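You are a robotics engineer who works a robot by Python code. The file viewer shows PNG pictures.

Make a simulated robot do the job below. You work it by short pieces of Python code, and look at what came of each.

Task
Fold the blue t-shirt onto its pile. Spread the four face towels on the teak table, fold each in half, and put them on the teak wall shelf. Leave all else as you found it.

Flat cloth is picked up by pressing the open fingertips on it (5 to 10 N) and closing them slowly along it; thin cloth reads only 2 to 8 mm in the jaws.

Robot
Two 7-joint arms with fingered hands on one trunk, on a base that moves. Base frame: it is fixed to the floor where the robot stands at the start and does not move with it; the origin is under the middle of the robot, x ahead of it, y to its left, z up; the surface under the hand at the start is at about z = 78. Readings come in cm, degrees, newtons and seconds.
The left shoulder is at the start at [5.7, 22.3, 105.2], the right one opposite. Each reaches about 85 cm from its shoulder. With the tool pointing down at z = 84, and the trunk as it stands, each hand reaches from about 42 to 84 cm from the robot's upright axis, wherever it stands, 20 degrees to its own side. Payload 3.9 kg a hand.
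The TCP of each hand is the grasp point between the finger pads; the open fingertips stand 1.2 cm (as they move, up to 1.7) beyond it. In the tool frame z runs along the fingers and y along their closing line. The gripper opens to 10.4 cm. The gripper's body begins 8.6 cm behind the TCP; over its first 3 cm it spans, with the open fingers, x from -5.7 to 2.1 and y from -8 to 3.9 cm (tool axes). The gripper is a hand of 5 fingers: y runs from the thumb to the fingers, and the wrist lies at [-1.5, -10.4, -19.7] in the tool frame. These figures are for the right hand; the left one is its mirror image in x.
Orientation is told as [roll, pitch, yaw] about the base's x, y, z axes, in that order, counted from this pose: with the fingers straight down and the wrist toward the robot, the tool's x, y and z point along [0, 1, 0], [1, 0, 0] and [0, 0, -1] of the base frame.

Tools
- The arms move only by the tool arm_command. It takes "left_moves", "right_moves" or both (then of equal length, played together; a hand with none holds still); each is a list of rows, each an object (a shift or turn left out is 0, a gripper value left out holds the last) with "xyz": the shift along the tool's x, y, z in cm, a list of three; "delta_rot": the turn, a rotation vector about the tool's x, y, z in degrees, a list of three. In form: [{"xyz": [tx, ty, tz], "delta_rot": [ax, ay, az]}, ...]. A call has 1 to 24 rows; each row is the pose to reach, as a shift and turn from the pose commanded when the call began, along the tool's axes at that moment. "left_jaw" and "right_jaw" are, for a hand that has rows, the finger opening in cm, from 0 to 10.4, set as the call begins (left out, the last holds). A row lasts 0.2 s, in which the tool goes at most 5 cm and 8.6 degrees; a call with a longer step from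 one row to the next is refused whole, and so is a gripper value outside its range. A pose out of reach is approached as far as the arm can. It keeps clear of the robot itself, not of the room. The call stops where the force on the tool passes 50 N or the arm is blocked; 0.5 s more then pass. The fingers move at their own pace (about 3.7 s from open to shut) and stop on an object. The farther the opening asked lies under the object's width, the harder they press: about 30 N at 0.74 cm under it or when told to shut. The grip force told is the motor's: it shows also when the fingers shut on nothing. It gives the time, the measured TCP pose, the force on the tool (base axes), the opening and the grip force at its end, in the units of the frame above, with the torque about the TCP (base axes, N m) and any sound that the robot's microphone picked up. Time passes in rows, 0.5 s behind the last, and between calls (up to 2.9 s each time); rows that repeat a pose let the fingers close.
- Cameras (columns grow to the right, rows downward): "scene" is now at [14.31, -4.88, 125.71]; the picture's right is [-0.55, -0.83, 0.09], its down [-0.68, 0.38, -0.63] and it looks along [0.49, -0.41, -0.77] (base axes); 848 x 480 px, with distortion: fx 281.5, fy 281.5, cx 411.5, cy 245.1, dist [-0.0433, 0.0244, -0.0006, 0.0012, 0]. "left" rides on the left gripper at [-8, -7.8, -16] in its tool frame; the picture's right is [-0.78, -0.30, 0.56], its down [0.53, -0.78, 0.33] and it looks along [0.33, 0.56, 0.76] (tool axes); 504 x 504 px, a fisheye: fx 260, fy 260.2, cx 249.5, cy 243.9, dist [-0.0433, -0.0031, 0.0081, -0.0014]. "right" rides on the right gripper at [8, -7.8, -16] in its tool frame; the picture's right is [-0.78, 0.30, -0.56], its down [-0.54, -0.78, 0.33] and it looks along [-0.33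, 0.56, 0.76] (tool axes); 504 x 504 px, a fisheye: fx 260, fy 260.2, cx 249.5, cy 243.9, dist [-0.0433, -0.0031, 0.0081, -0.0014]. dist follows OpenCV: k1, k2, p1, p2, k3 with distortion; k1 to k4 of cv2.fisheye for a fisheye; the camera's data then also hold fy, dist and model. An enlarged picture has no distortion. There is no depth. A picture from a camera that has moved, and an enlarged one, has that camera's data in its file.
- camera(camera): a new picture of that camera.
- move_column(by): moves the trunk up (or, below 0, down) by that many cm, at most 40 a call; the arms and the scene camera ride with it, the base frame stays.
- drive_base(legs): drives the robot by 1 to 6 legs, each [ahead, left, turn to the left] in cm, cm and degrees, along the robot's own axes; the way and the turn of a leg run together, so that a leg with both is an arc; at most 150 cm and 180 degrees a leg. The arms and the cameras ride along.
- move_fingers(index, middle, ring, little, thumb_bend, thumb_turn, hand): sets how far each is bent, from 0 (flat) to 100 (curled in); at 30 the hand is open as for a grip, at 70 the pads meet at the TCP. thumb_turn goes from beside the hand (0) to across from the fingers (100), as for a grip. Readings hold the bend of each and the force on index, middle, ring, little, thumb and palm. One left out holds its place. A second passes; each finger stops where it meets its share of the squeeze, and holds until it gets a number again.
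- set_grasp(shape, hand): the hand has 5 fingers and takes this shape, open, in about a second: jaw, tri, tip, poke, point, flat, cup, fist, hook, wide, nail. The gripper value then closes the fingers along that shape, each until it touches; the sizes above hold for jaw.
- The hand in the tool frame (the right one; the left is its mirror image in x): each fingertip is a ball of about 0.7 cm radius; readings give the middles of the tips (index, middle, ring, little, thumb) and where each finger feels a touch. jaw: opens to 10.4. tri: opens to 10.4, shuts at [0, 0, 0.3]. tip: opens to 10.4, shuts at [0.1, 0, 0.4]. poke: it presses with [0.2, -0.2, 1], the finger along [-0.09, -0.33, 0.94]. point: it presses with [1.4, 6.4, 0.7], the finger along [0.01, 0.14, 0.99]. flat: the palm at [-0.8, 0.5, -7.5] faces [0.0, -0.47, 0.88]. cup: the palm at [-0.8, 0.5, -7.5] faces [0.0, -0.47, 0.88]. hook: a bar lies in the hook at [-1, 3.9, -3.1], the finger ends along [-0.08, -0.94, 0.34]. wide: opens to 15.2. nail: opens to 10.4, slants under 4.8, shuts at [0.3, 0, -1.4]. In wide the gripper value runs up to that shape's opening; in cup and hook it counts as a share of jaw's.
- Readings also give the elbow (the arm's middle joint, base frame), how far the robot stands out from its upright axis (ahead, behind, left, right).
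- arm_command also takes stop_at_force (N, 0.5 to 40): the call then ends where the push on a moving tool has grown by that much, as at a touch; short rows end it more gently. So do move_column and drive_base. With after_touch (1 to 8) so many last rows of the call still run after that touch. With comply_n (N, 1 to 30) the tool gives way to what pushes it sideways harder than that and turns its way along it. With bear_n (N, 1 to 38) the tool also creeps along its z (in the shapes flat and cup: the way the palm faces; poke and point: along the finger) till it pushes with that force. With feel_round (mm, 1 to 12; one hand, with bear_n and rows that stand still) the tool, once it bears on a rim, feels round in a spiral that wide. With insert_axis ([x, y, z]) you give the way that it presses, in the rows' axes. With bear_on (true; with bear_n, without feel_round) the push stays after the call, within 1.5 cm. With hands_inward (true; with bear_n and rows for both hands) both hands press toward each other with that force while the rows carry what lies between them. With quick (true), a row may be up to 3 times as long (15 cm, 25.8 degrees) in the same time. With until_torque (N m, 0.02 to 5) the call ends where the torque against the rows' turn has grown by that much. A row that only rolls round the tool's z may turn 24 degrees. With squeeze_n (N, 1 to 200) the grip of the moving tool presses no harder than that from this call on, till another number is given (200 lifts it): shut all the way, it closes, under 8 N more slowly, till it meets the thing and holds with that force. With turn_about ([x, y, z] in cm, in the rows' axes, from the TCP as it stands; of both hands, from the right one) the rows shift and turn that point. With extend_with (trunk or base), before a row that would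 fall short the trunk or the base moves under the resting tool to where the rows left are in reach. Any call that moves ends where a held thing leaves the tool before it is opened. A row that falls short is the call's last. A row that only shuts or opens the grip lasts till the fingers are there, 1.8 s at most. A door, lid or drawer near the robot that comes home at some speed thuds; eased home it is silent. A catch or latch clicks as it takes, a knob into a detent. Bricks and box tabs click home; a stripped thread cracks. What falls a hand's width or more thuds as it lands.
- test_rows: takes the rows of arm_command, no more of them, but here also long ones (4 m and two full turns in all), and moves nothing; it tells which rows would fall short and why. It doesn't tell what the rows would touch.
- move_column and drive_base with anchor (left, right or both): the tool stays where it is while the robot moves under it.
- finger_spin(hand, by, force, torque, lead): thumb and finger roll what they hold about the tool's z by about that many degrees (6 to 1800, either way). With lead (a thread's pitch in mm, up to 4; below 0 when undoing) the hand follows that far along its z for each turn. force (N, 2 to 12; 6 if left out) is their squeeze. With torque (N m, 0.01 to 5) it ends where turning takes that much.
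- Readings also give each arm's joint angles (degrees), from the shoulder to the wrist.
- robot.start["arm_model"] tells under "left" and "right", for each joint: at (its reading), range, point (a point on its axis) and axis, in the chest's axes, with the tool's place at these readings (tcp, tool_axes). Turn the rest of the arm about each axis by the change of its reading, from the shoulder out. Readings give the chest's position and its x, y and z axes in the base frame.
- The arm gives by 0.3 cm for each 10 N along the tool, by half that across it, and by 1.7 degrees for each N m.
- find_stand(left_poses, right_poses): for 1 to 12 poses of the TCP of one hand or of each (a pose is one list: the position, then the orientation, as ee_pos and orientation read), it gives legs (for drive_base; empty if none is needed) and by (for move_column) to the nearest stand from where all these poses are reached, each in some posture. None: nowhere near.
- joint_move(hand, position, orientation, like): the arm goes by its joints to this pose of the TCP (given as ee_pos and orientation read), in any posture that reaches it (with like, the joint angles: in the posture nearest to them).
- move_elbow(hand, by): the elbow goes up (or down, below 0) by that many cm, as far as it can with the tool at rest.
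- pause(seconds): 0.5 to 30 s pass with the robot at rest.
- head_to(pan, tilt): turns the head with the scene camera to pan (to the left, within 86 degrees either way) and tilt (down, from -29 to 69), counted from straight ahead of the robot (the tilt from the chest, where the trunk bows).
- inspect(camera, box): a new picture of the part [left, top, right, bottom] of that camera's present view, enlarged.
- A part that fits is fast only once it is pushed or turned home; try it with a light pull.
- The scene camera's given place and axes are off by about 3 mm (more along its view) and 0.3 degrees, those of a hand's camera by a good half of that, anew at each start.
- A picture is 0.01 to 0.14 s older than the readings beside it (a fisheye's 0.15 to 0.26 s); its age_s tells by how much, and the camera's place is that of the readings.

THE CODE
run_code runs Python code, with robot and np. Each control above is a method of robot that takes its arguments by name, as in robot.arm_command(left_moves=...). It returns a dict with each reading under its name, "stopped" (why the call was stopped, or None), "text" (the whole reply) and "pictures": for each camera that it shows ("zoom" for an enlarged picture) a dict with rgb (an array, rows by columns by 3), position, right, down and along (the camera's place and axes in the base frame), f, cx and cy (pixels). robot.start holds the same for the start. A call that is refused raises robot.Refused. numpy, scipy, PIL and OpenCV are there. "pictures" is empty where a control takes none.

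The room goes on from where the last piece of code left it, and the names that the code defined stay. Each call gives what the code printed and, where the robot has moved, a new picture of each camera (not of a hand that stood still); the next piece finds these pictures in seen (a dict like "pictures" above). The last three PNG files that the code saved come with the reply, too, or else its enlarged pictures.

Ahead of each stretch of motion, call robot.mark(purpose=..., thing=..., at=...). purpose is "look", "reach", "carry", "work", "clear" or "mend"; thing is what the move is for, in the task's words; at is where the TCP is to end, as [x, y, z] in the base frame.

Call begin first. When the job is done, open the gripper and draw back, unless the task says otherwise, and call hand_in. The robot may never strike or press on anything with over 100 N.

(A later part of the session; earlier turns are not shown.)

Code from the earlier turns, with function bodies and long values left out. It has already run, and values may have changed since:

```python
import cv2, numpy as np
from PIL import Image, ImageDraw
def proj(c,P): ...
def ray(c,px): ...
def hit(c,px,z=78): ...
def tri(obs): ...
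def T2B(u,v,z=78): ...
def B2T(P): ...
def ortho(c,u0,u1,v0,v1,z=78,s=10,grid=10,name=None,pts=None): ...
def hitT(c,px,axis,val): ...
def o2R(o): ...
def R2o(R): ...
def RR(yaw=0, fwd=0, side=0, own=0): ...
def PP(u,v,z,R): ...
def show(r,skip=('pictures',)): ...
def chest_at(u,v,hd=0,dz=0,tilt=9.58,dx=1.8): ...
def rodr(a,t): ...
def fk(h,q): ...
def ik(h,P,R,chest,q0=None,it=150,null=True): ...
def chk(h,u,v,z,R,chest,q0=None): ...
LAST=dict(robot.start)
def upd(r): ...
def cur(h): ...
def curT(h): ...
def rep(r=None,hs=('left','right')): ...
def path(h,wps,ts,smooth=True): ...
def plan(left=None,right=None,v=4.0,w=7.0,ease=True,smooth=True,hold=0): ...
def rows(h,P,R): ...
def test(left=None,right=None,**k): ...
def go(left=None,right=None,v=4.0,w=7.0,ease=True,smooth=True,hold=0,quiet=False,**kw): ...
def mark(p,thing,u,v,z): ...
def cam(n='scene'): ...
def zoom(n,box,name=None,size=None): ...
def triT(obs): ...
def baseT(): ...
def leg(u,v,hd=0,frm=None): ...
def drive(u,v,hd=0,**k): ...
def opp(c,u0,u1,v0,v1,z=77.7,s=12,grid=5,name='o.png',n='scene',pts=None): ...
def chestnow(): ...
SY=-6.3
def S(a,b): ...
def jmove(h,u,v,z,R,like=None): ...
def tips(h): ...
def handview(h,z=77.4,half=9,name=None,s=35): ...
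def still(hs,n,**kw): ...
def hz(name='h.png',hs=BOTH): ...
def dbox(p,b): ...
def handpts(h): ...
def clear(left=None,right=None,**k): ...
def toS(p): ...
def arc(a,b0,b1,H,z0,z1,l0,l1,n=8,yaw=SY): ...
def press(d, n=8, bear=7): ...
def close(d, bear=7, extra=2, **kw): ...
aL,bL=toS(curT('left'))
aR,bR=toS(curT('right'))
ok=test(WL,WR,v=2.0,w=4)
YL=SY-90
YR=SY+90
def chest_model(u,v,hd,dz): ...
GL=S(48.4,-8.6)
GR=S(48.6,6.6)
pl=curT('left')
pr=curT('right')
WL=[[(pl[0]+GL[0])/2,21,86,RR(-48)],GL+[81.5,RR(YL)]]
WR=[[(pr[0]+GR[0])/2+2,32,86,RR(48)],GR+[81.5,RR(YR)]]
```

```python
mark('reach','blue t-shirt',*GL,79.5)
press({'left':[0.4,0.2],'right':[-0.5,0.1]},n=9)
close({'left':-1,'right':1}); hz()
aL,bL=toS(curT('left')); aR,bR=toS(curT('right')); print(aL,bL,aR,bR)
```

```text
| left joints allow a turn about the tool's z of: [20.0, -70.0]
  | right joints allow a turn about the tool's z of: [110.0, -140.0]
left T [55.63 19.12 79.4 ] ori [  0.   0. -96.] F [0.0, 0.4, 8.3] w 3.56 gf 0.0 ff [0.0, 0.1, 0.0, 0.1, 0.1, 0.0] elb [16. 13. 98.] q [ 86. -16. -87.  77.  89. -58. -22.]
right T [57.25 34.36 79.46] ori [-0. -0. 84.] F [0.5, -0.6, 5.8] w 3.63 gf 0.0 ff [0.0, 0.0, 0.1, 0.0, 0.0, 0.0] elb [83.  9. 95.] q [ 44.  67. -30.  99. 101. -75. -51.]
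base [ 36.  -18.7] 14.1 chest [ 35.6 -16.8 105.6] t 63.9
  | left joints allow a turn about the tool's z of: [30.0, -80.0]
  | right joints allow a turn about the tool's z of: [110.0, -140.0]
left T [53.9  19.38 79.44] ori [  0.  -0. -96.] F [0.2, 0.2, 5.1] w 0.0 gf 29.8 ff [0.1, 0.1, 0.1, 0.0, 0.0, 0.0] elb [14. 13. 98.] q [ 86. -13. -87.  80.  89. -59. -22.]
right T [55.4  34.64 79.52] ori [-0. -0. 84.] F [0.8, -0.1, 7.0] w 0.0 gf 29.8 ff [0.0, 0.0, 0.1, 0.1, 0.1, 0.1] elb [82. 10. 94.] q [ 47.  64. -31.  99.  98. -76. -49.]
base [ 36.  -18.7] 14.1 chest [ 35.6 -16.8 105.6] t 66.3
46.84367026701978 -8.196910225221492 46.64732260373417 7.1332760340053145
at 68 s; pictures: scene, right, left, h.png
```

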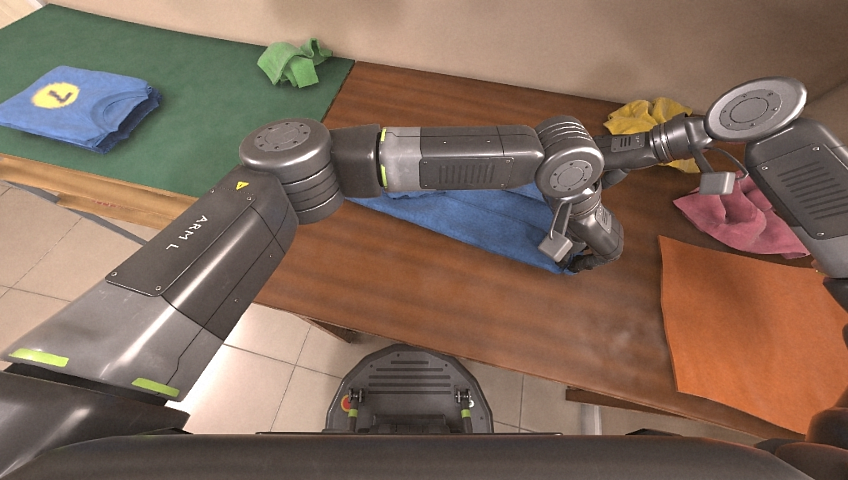

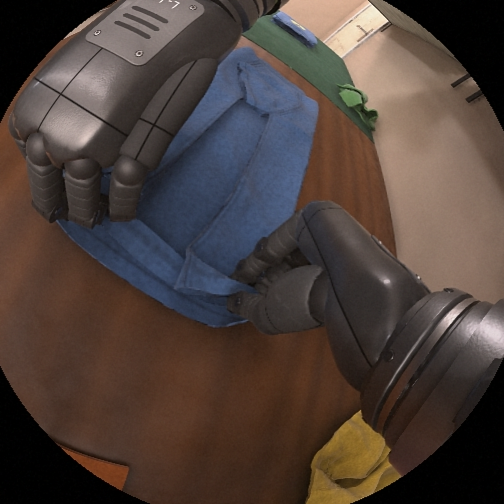

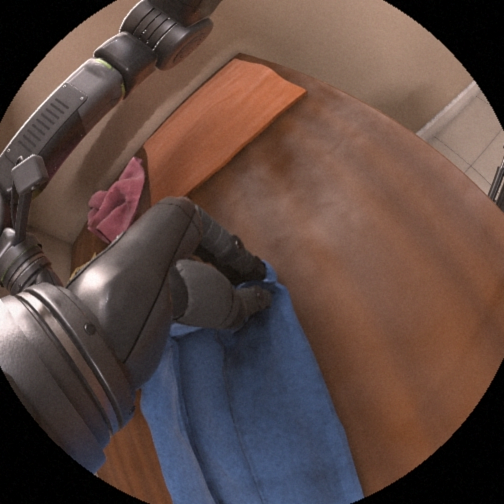

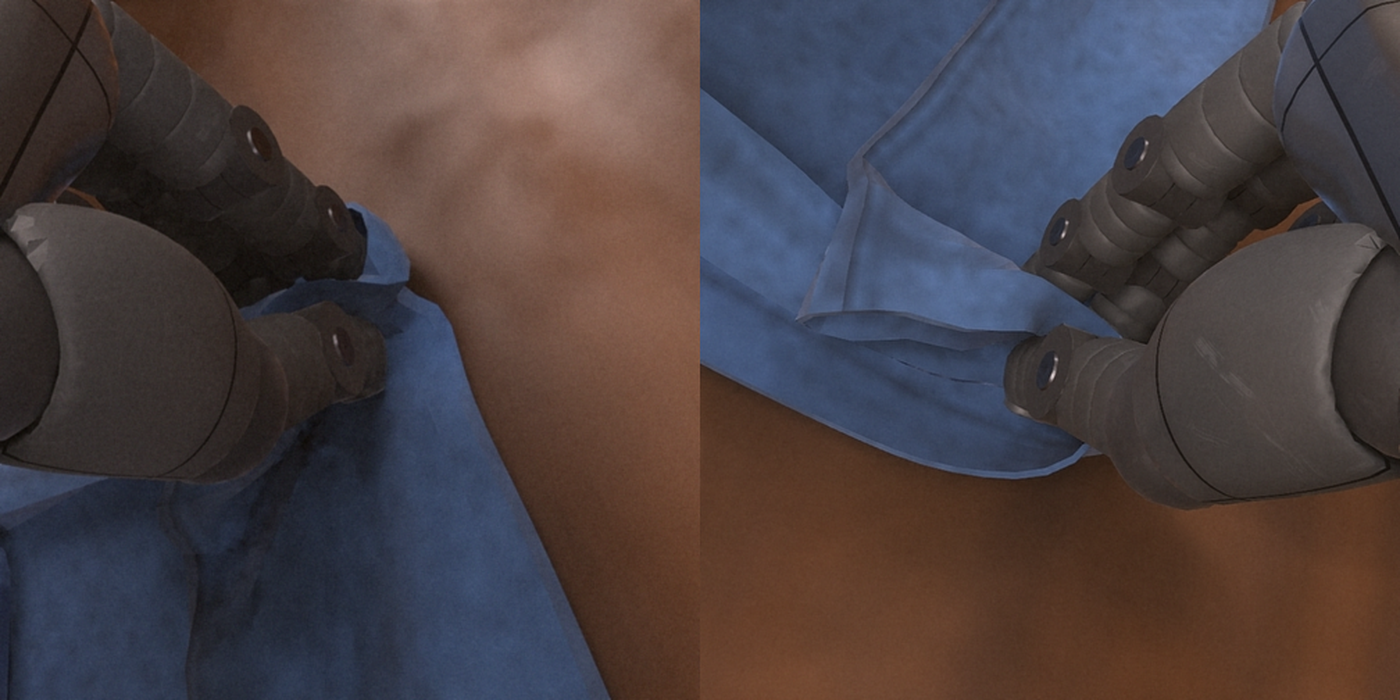

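```python
def cop(h):
    P,R=cur(h); F=R.T@np.array(LAST[h+'_ft_force']); M=R.T@np.array(LAST[h+'_moment'])
    print(h,'Ftool',F.round(1),'Mtool',M.round(3),'cop y %.1f x %.1f'%(100*M[0]/F[2],-100*M[1]/F[2]))
cop('left'); cop('right')
mark('mend','blue t-shirt',*S(48.6,7.4),79.5)
r=go(None,[S(47.6,7.3)+[80.1,RR(YR,0,-2)],S(48.7,7.5)+[80.2,RR(YR,0,-4.5)]],v=0.35,ease=False,right_jaw=3.8)
press({'right':[0,0]},n=6); cop('right'); print(tips('right').round(2))
hz()
```

```text
left Ftool [ 0.1 -0.3 -5.1] Mtool [ 0.097 -0.032  0.01 ] cop y -1.9 x -0.6
right Ftool [-0.8  0.4 -7. ] Mtool [-0.035  0.02  -0.01 ] cop y 0.5 x 0.3
  | right joints allow a turn about the tool's z of: [190.0, -140.0]
right T [57.47 34.68 79.9 ] ori [ 1. -4. 84.] F [0.0, -0.1, -0.1] w 3.86 gf 0.0 ff [0.0, 0.0, 0.1, 0.0, 0.0, 0.0] elb [83.  8. 94.] q [ 43.  67. -28.  96. 105. -75. -54.]
base [ 36.  -18.7] 14.1 chest [ 35.6 -16.7 105.6] t 70.9
  | right joints allow a turn about the tool's z of: [190.0, -140.0]
right T [57.44 34.69 79.44] ori [ 1. -4. 84.] F [-0.5, -0.4, 8.6] w 3.59 gf 0.2 ff [0.0, 0.0, 0.0, 0.0, 7.5, 0.1] elb [83.  8. 94.] q [ 43.  66. -28.  96. 104. -75. -55.]
base [ 36.  -18.7] 14.1 chest [ 35.6 -16.8 105.6] t 72.6
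right Ftool [ 0.4  0.  -8.6] Mtool [ 0.228  0.081 -0.031] cop y -2.6 x 0.9
[[54.77 34.39 79.19]
 [54.92 36.19 79.31]
 [55.17 37.79 79.54]
 [55.16 39.26 80.8 ]
 [60.11 34.47 78.97]]
at 73 s; pictures: scene, right, h.png
```

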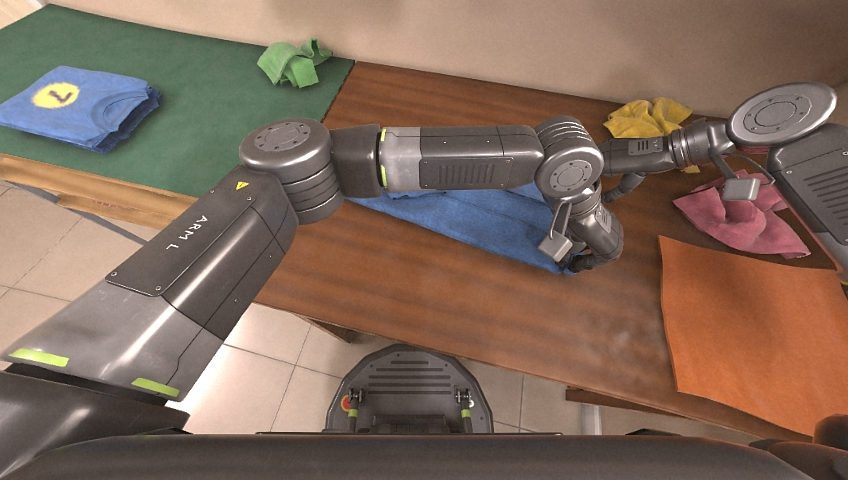

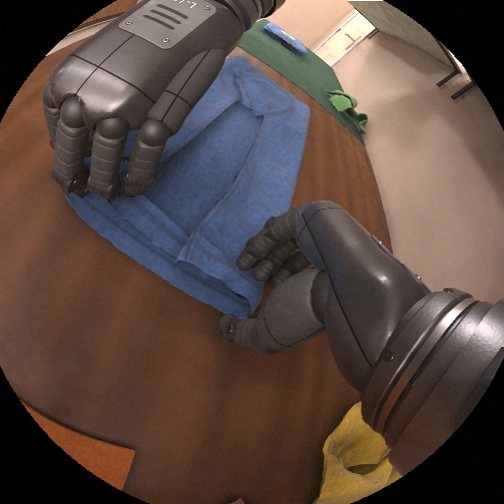

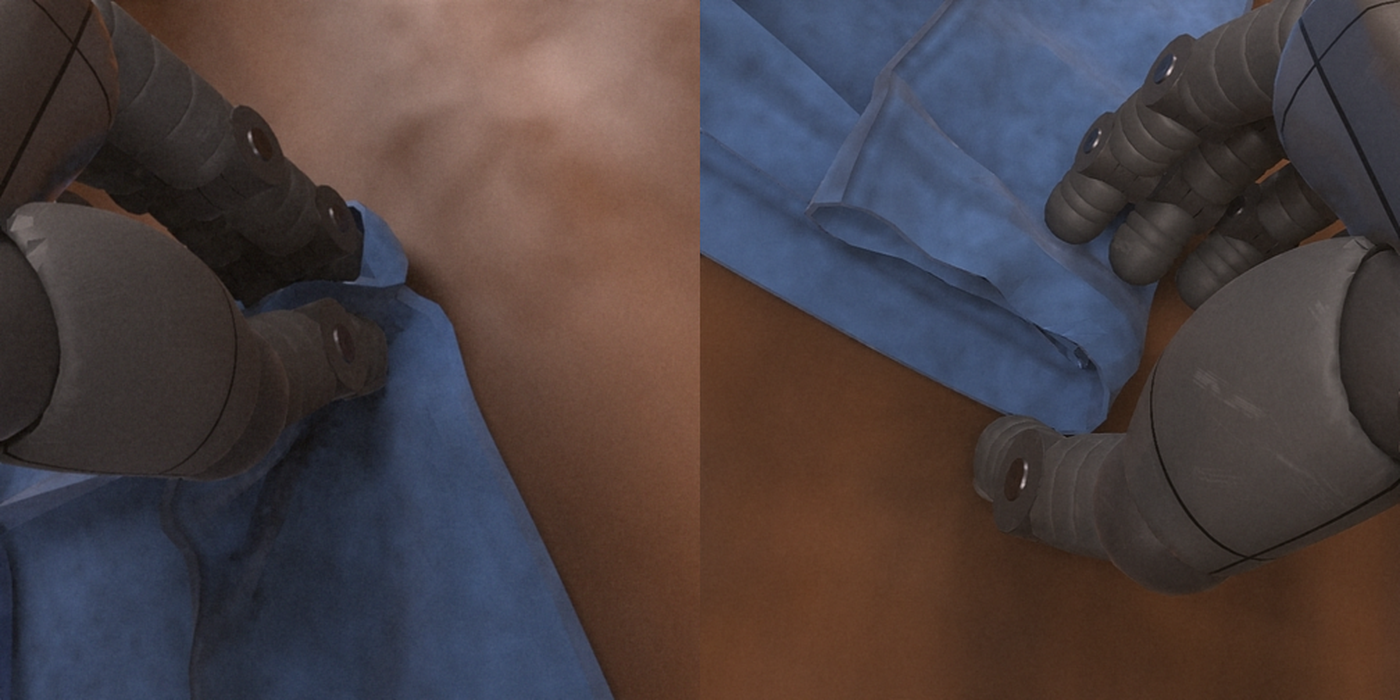

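```python
def close2(d,rot={},bear=7,extra=2,**kw):
    w=max(LAST[h+'_gripper_width'] for h in d); n=int(np.ceil(w/0.56))+extra
    mv={h+'_moves':[{'xyz':[0,float(s*min(LAST[h+'_gripper_width']/2,0.28*(i+1))),0],'delta_rot':[float(rot.get(h,0)),0,0]} for i in range(n)] for h,s in d.items()}
    r=upd(robot.arm_command(**mv,**{h+'_jaw':0 for h in d},**({'bear_n':bear} if bear else {}),**kw)); rep(r,tuple(d)); return r
# +x rotation turns tool y toward tool z, i.e. lowers the fingers
close2({'right':1},{'right':1.0}); hz()
```

```text
| right joints allow a turn about the tool's z of: [120.0, -140.0]
right T [55.53 34.9  79.51] ori [ 1. -3. 84.] F [-0.3, 0.2, 7.2] w 0.0 gf 29.6 ff [0.0, 0.1, 0.0, 0.0, 0.1, 0.1] elb [82.  9. 94.] q [ 45.  64. -29.  97. 101. -76. -51.]
base [ 36.  -18.7] 14.1 chest [ 35.6 -16.8 105.6] t 75.2
at 75 s; pictures: scene, right, h.png
```

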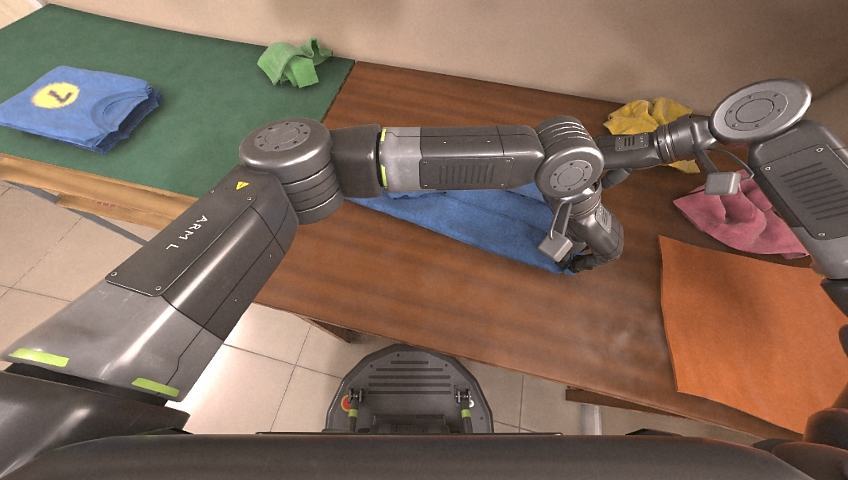

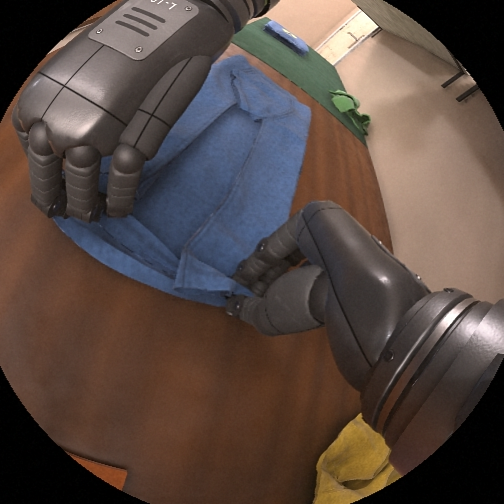

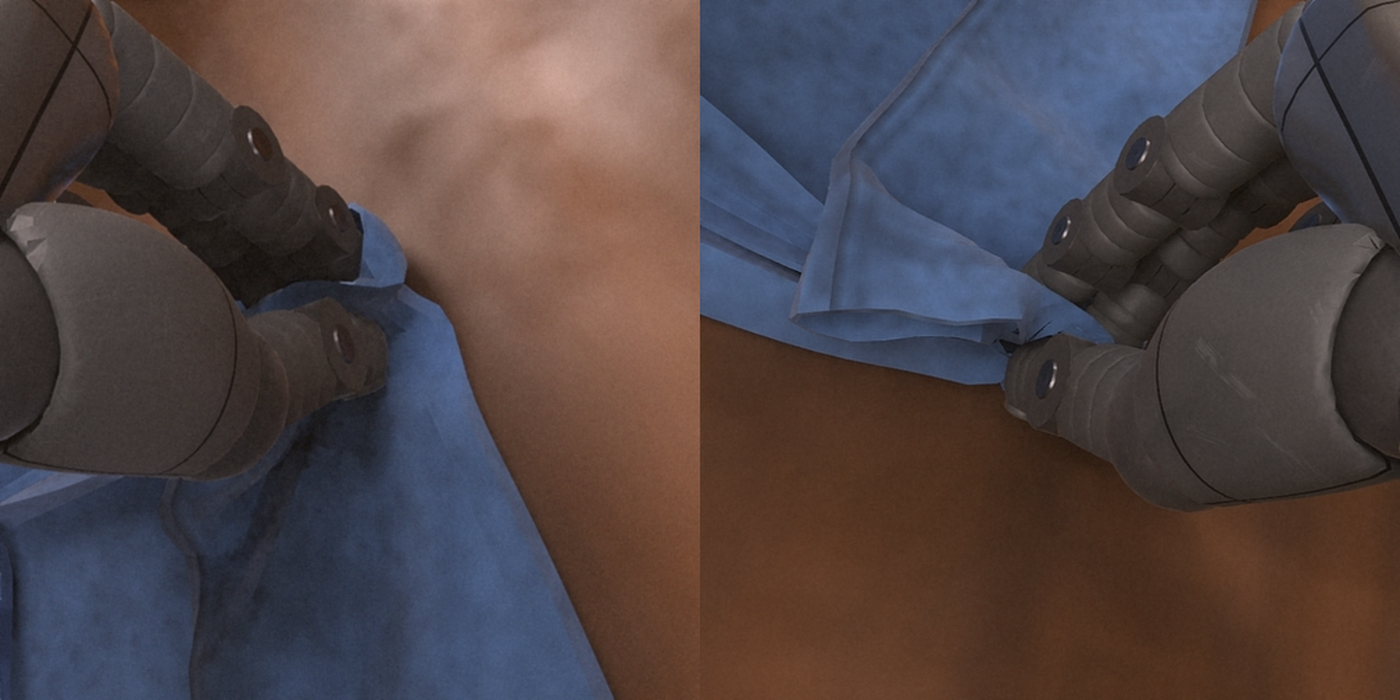

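```python
aL,bL=toS(curT('left')); aR,bR=toS(curT('right'))
WL=[];WR=[]
for t in np.linspace(0,1,9)[1:]:
    th=np.pi*t; k=(1-np.cos(th))/2; z=79.5+(81.8-79.5)*t+10.0*np.sin(th)
    WL.append(S(aL+(6.3-aL)*k,bL+(-7.8-bL)*k)+[z,RR(YL,0,24*t)])
    WR.append(S(aR+(6.3-aR)*k,bR+(8.0-bR)*k)+[z,RR(YR,np.interp(t,[0,0.35,0.65,1],[0,24,26,8]),np.interp(t,[0,0.6,1],[-3,-3,15]))])
clear(WL,WR); ok=test(WL,WR,v=3)
if ok:
    mark('work','blue t-shirt',*WL[-1][:3]); r=go(WL,WR,v=3); hz()
    zc=opp(cam(),0,50,10,50,z=79.2,s=22,pts=[S(a,-9.9) for a in range(0,51,5)]+[S(a,9.9) for a in range(0,51,5)])
```

```text
left {'teak': (np.float64(3.4), 'wrist')}
right {'teak': (np.float64(1.7), 'wrist'), 'brk1': (np.float64(4.4), 'wrist')}
N 19 ['every row is in reach']
  | left joints allow a turn about the tool's z of: [110.0, -220.0]
  | right joints allow a turn about the tool's z of: [110.0, -30.0]
left T [13.62 24.2  81.7 ] ori [  3. -24. -97.] F [-0.2, -0.5, -0.2] w 0.0 gf 30.1 ff [0.0, 0.1, 0.0, 0.0, 0.0, 0.0] elb [-13.  -2.  94.] q [ 71.  44. -62.  86. 127. -77. -79.]
right T [15.48 40.   81.26] ori [-10.  14.  83.] F [-0.3, 0.2, 0.4] w 0.0 gf 30.3 ff [0.0, 0.0, 0.0, 0.0, 0.1, 0.0] elb [46. 22. 96.] q [ 83.  -1. -60.  57.  59. -80. -24.]
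base [ 36.  -18.7] 14.1 chest [ 35.2 -16.7 105.7] t 80.4
at 83 s; pictures: scene, right, left, h.png, o.png
```

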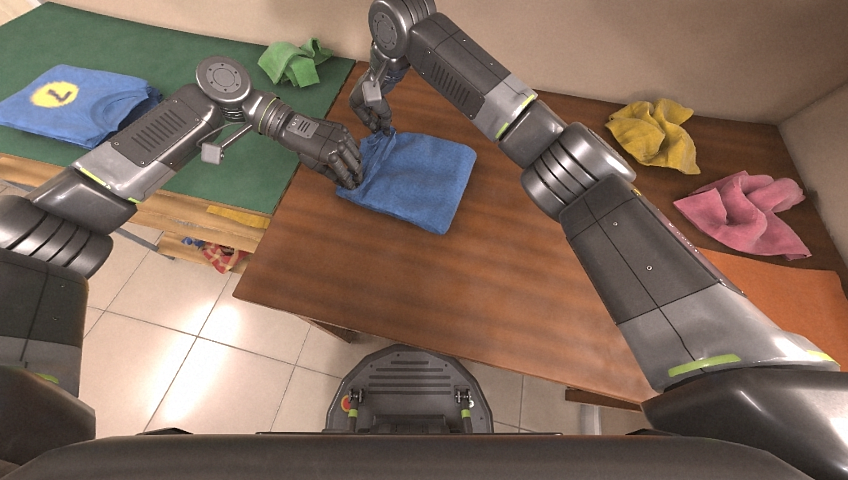

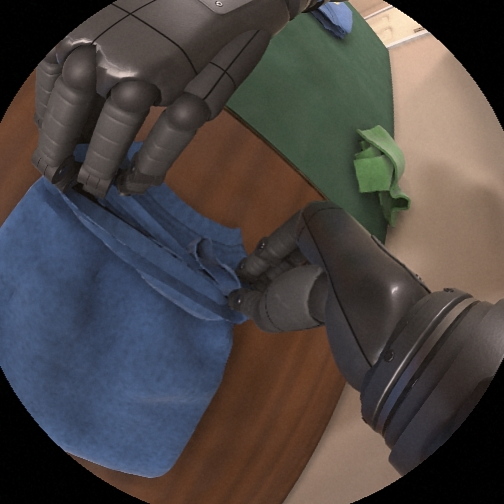

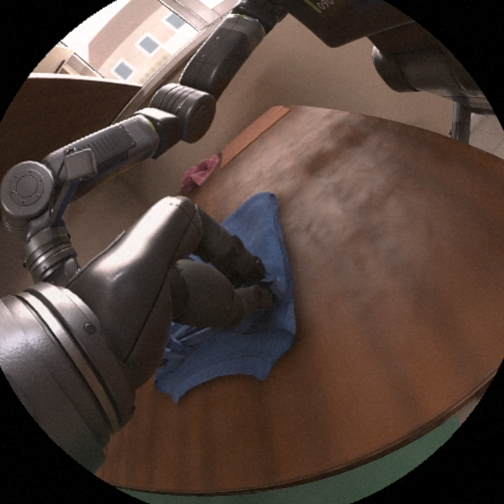

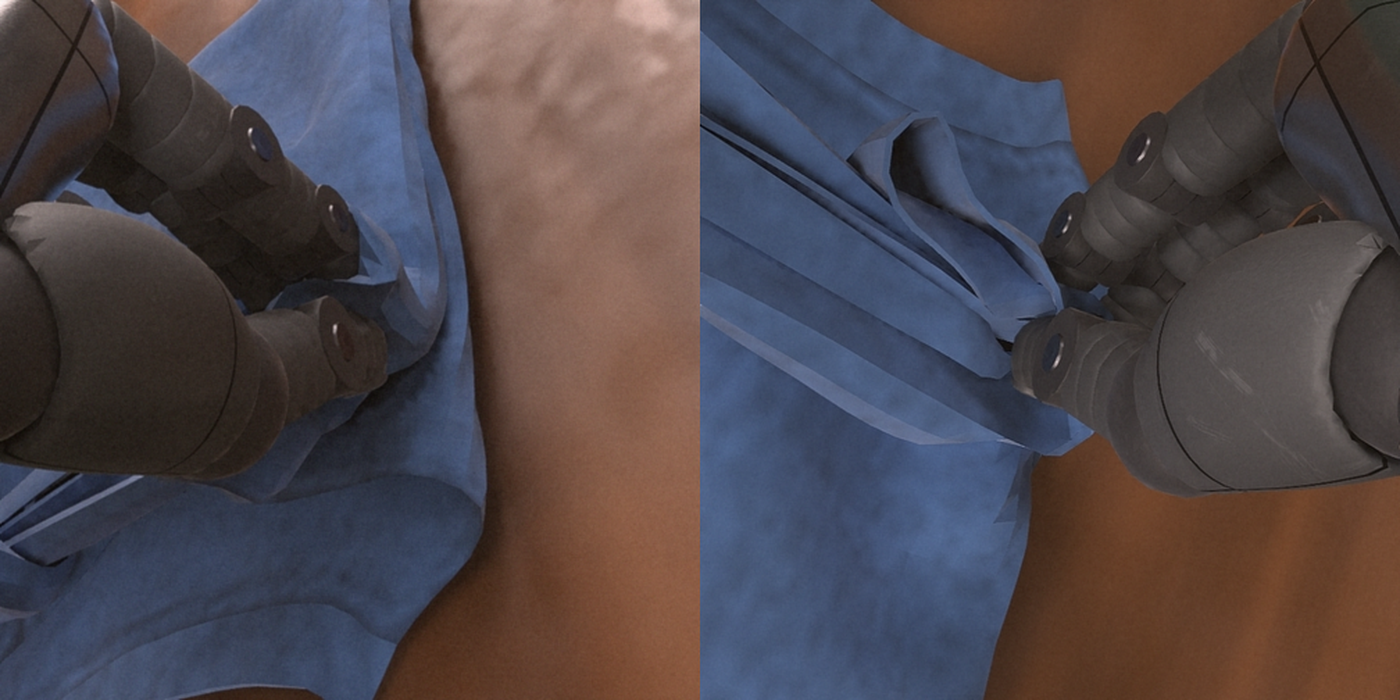

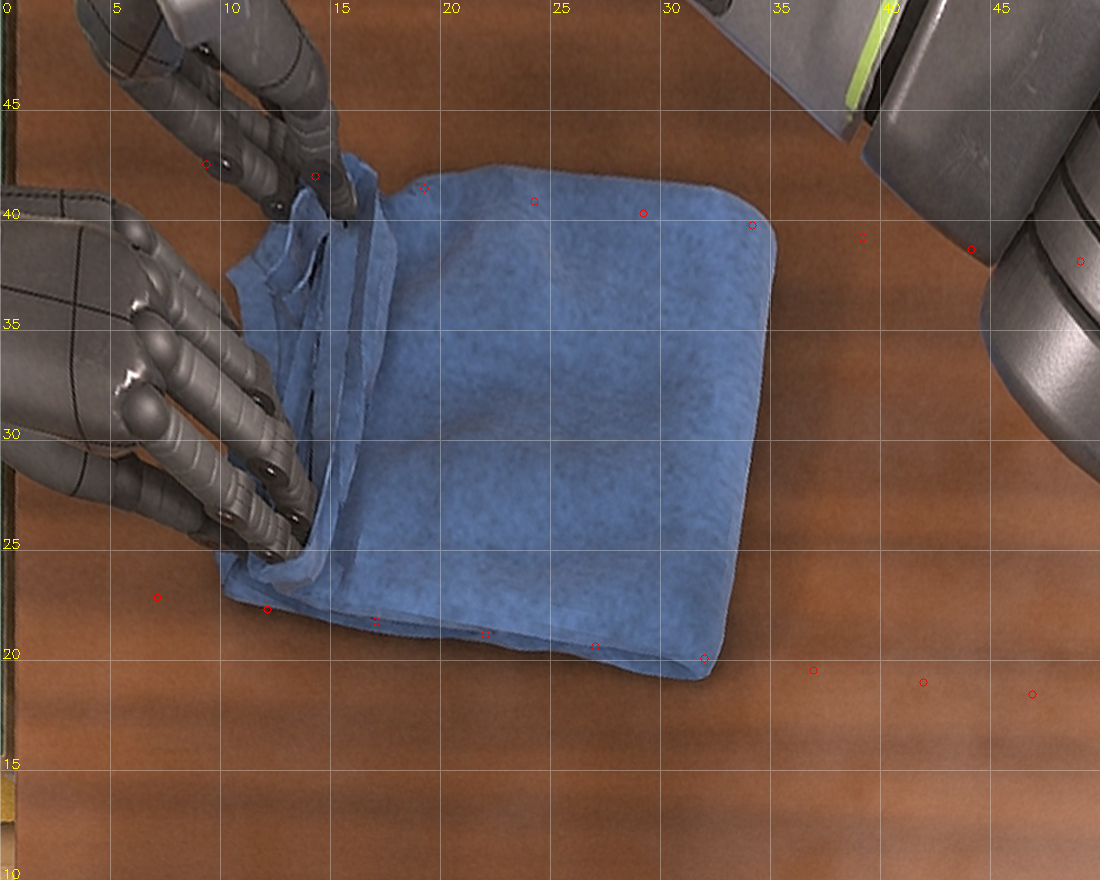

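```python
aL,bL=toS(curT('left')); aR,bR=toS(curT('right'))
mark('work','blue t-shirt',*S(-2,bL),83)
r=go([S(aL+0.6,bL+0.5)+[81.4,RR(YL,0,8)]],[S(aR+1.0,bR-1.2)+[81.3,RR(YR,6,2)]],w=2.6,ease=False,left_jaw=3.6,right_jaw=3.6,quiet=True)
WL=[S(aL-2.5,bL+0.5)+[80.9,RR(YL,0,0)],S(aL-8,bL+0.5)+[80.5,RR(YL,0,0)],S(aL-8.5,bL+0.5)+[83.5,RR(YL,0,0)]]
WR=[S(aR-2.5,bR-1.2)+[80.8,RR(YR,5,-4)],S(aR-8,bR-1.2)+[80.4,RR(YR,5,-4)],S(aR-8.5,bR-1.2)+[83.5,RR(YR,5,-4)]]
if test(WL,WR,v=1.8):
    r=go(WL,WR,v=1.8); 
    zc=opp(cam(),0,50,10,50,z=79.2,s=22,pts=[S(a,-9.9) for a in range(0,51,5)]+[S(a,9.9) for a in range(0,51,5)])
```

```text
N 8 ['every row is in reach']
  | left joints allow a turn about the tool's z of: [110.0, -220.0]
  | right joints allow a turn about the tool's z of: [100.0, -20.0]
left T [ 5.19 25.65 83.5 ] ori [ -0.  -0. -96.] F [-0.1, -0.2, -0.1] w 3.68 gf 0.1 ff [0.0, 0.1, 0.0, 0.1, 0.1, 0.0] elb [-14.  -1.  99.] q [ 85.  45. -69.  83. 114. -88. -73.]
right T [ 6.89 39.81 83.46] ori [-4. -4. 84.] F [-0.2, 0.0, 0.0] w 3.66 gf 0.1 ff [0.1, 0.0, 0.0, 0.0, 0.0, 0.0] elb [44. 22. 98.] q [ 87.  -4. -66.  49.  76. -60. -26.]
base [ 36.  -18.7] 14.1 chest [ 35.2 -16.6 105.6] t 88.7
at 89 s; pictures: scene, right, left, o.png
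```

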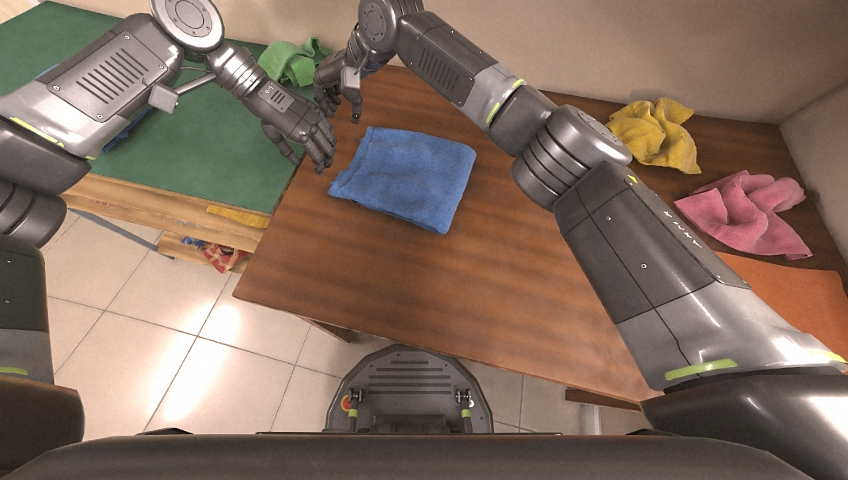

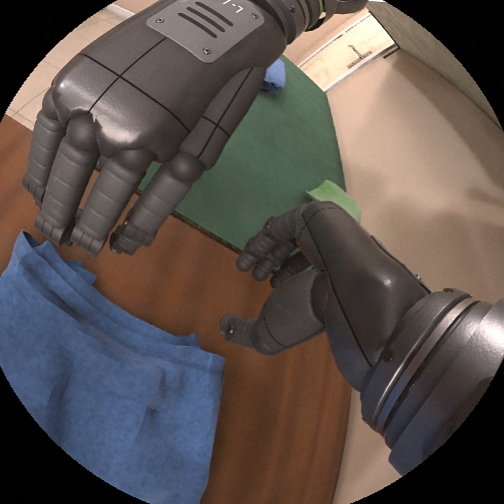

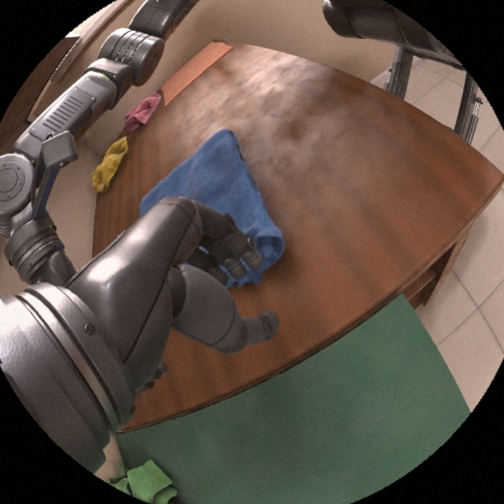

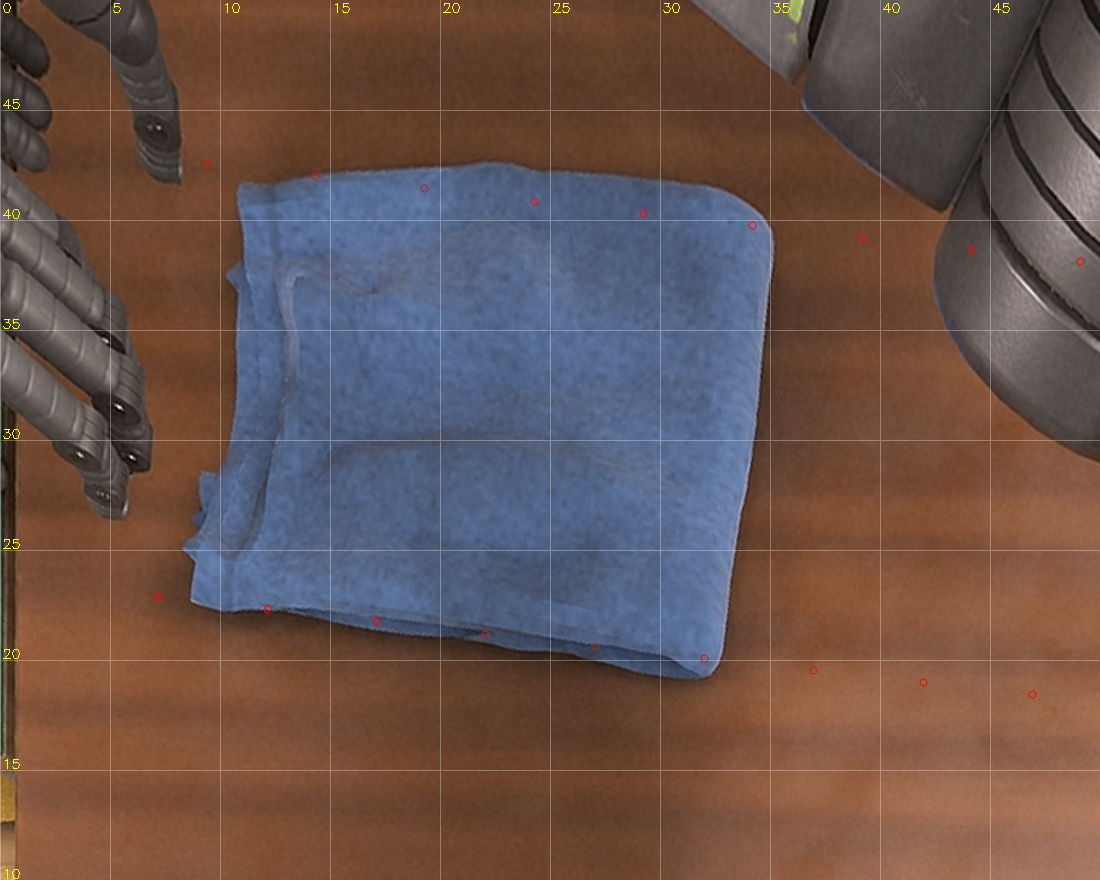

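```python
GL=[11.3,24.3]; GR=[13.3,38.6]
mark('reach','blue t-shirt',*GL,81.5)
WL=[[8.5,24.9,83.5,RR(YL,0,1.5)],GL+[81.8,RR(YL,0,3)]]; WR=[[10.5,39.2,83.5,RR(YR,2,-1)],GR+[81.8,RR(YR,0,1)]]
if test(WL,WR,v=1.6):
    r=go(WL,WR,v=1.6,left_jaw=6,right_jaw=6)
    print(tips('left').round(2),tips('right').round(2))
    a=handview('left',z=78.8); b=handview('right',z=78.8); n=min(a.shape[0],b.shape[0])
    Image.fromarray(np.hstack([a[:n],b[:n]])).save('h.png'); hz('h2.png')
```

```text
N 6 ['every row is in reach']
  | left joints allow a turn about the tool's z of: [120.0, -210.0]
  | right joints allow a turn about the tool's z of: [110.0, -30.0]
left T [11.36 24.28 81.79] ori [  0.  -3. -97.] F [-0.1, -0.4, 0.1] w 5.8 gf 0.2 ff [0.0, 0.1, 0.0, 0.0, 0.0, 0.0] elb [-13.  -0.  98.] q [ 82.  43. -71.  91. 113. -80. -67.]
right T [13.32 38.54 81.83] ori [ 0.  1. 83.] F [0.3, 0.3, 0.1] w 5.8 gf 0.1 ff [0.0, 0.1, 0.0, 0.0, 0.0, 0.0] elb [50. 24. 98.] q [ 86.   6. -69.  60.  81. -65. -21.]
base [ 36.  -18.7] 14.1 chest [ 35.2 -16.6 105.6] t 90.3
[[15.03 23.21 81.58]
 [15.08 24.88 81.65]
 [15.36 26.66 81.97]
 [15.7  28.12 83.19]
 [ 7.64 24.82 81.26]] [[ 9.51 38.28 81.38]
 [ 9.76 40.04 81.34]
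 [ 9.92 41.75 81.72]
 [ 9.81 43.13 82.99]
 [17.06 38.07 81.55]]
at 90 s; pictures: scene, right, left, h.png, h2.png
```

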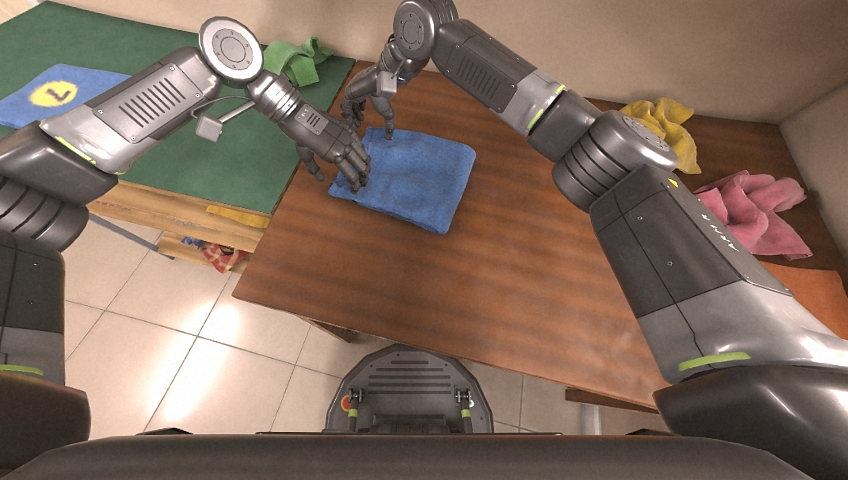

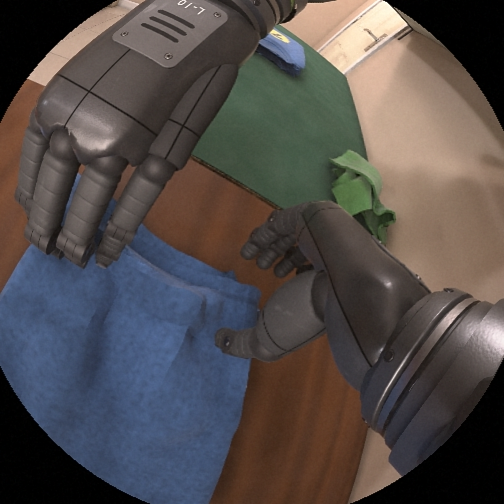

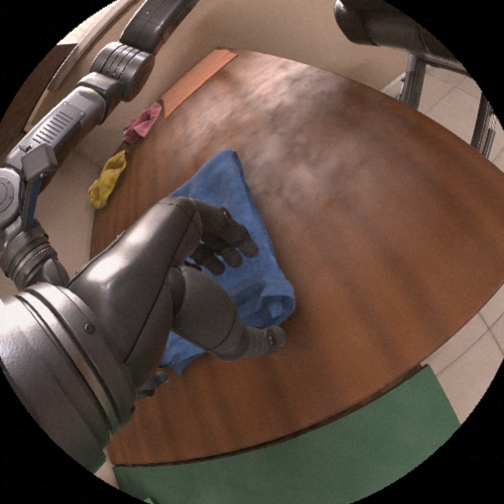

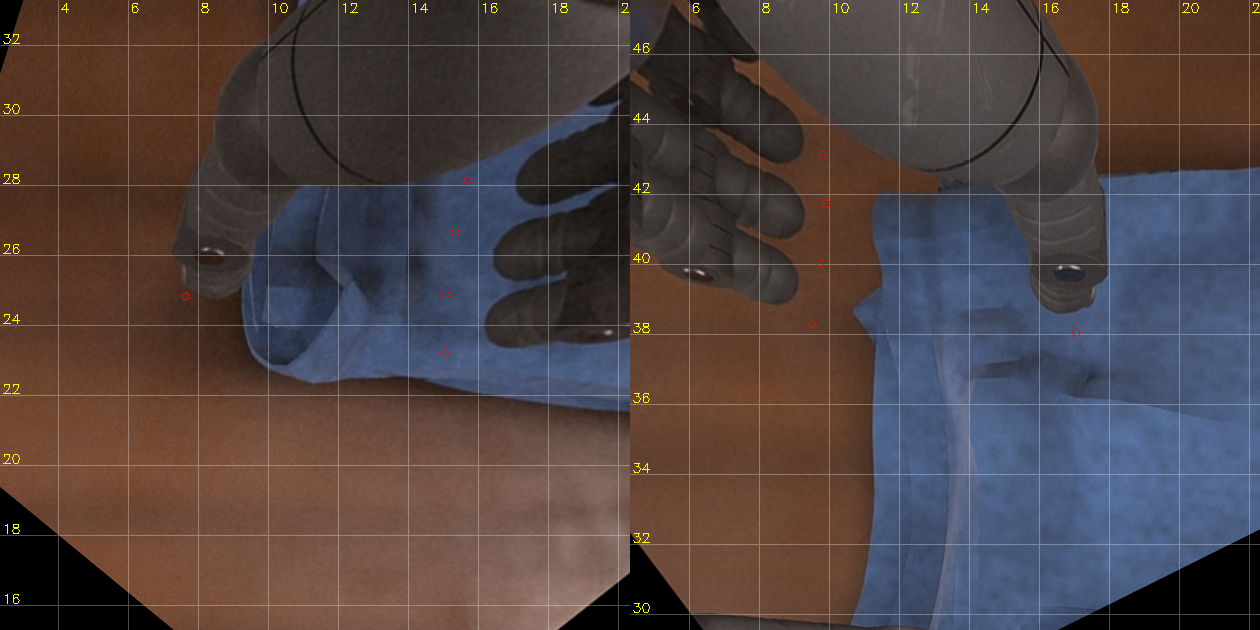

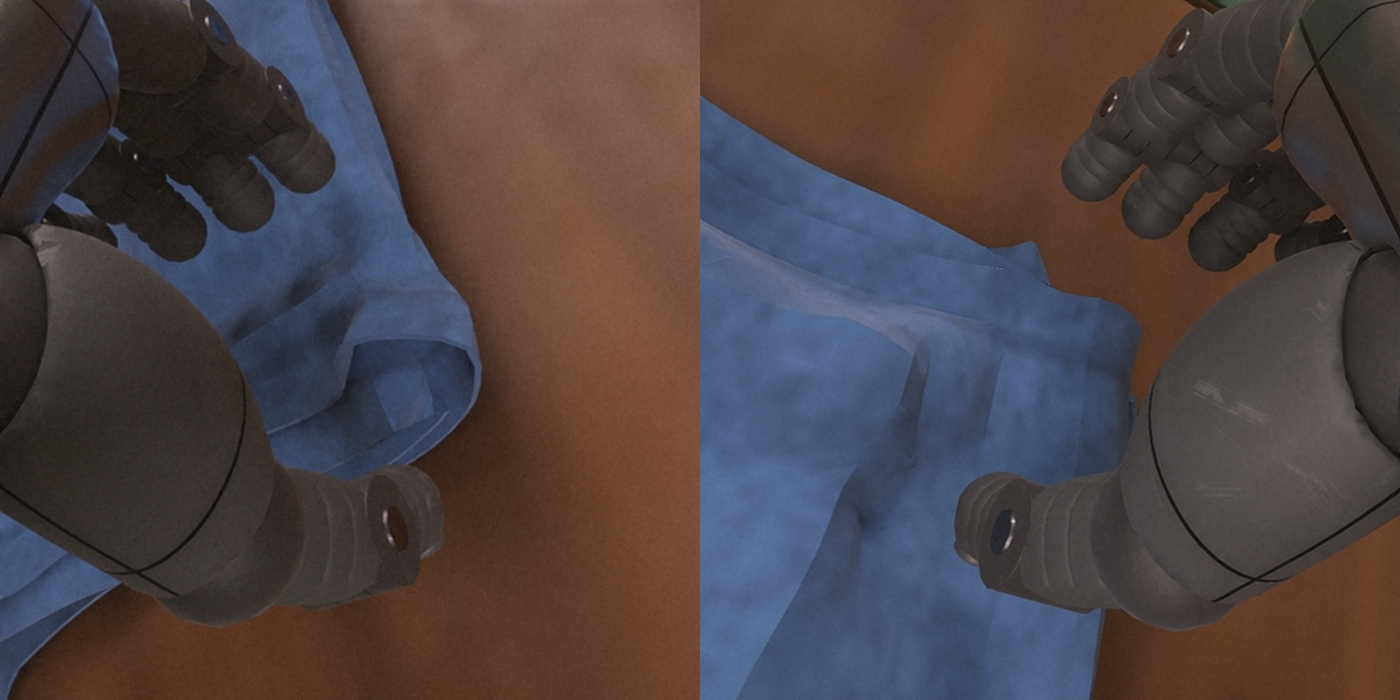

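```python
mark('reach','blue t-shirt',*GL,79.5)
press({'left':[0.5,0.7],'right':[-0.7,-0.7]},n=11,bear=8); cop('left'); cop('right'); print(tips('left').round(2),tips('right').round(2)); hz()
```

```text
| left joints allow a turn about the tool's z of: [120.0, -210.0]
  | right joints allow a turn about the tool's z of: [110.0, -30.0]
left T [12.2  24.68 79.57] ori [  0.  -3. -97.] F [0.3, 1.6, 8.4] w 5.91 gf 0.0 ff [0.0, 0.0, 0.0, 0.1, 0.0, 0.1] elb [-13.   0.  97.] q [ 80.  42. -72.  89. 112. -78. -68.]
right T [14.12 39.15 79.71] ori [ 0.  1. 84.] F [0.0, 0.4, 8.5] w 5.96 gf 0.2 ff [0.0, 0.0, 0.1, 0.0, 0.0, 0.0] elb [50. 24. 97.] q [ 84.   6. -69.  58.  80. -64. -24.]
base [ 36.  -18.7] 14.1 chest [ 35.3 -16.8 105.6] t 93.1
left Ftool [-0.5 -1.1 -8.5] Mtool [-0.233 -0.008  0.038] cop y 2.8 x -0.1
right Ftool [ 0.2  0.2 -8.5] Mtool [ 0.365 -0.045  0.011] cop y -4.3 x -0.5
[[15.87 23.61 79.4 ]
 [15.92 25.29 79.47]
 [16.2  27.06 79.8 ]
 [16.52 28.52 81.03]
 [ 8.49 25.22 79.  ]] [[10.31 38.89 79.23]
 [10.55 40.64 79.2 ]
 [10.71 42.35 79.57]
 [10.59 43.74 80.85]
 [17.85 38.68 79.46]]
at 94 s; pictures: scene, right, left, h.png
```

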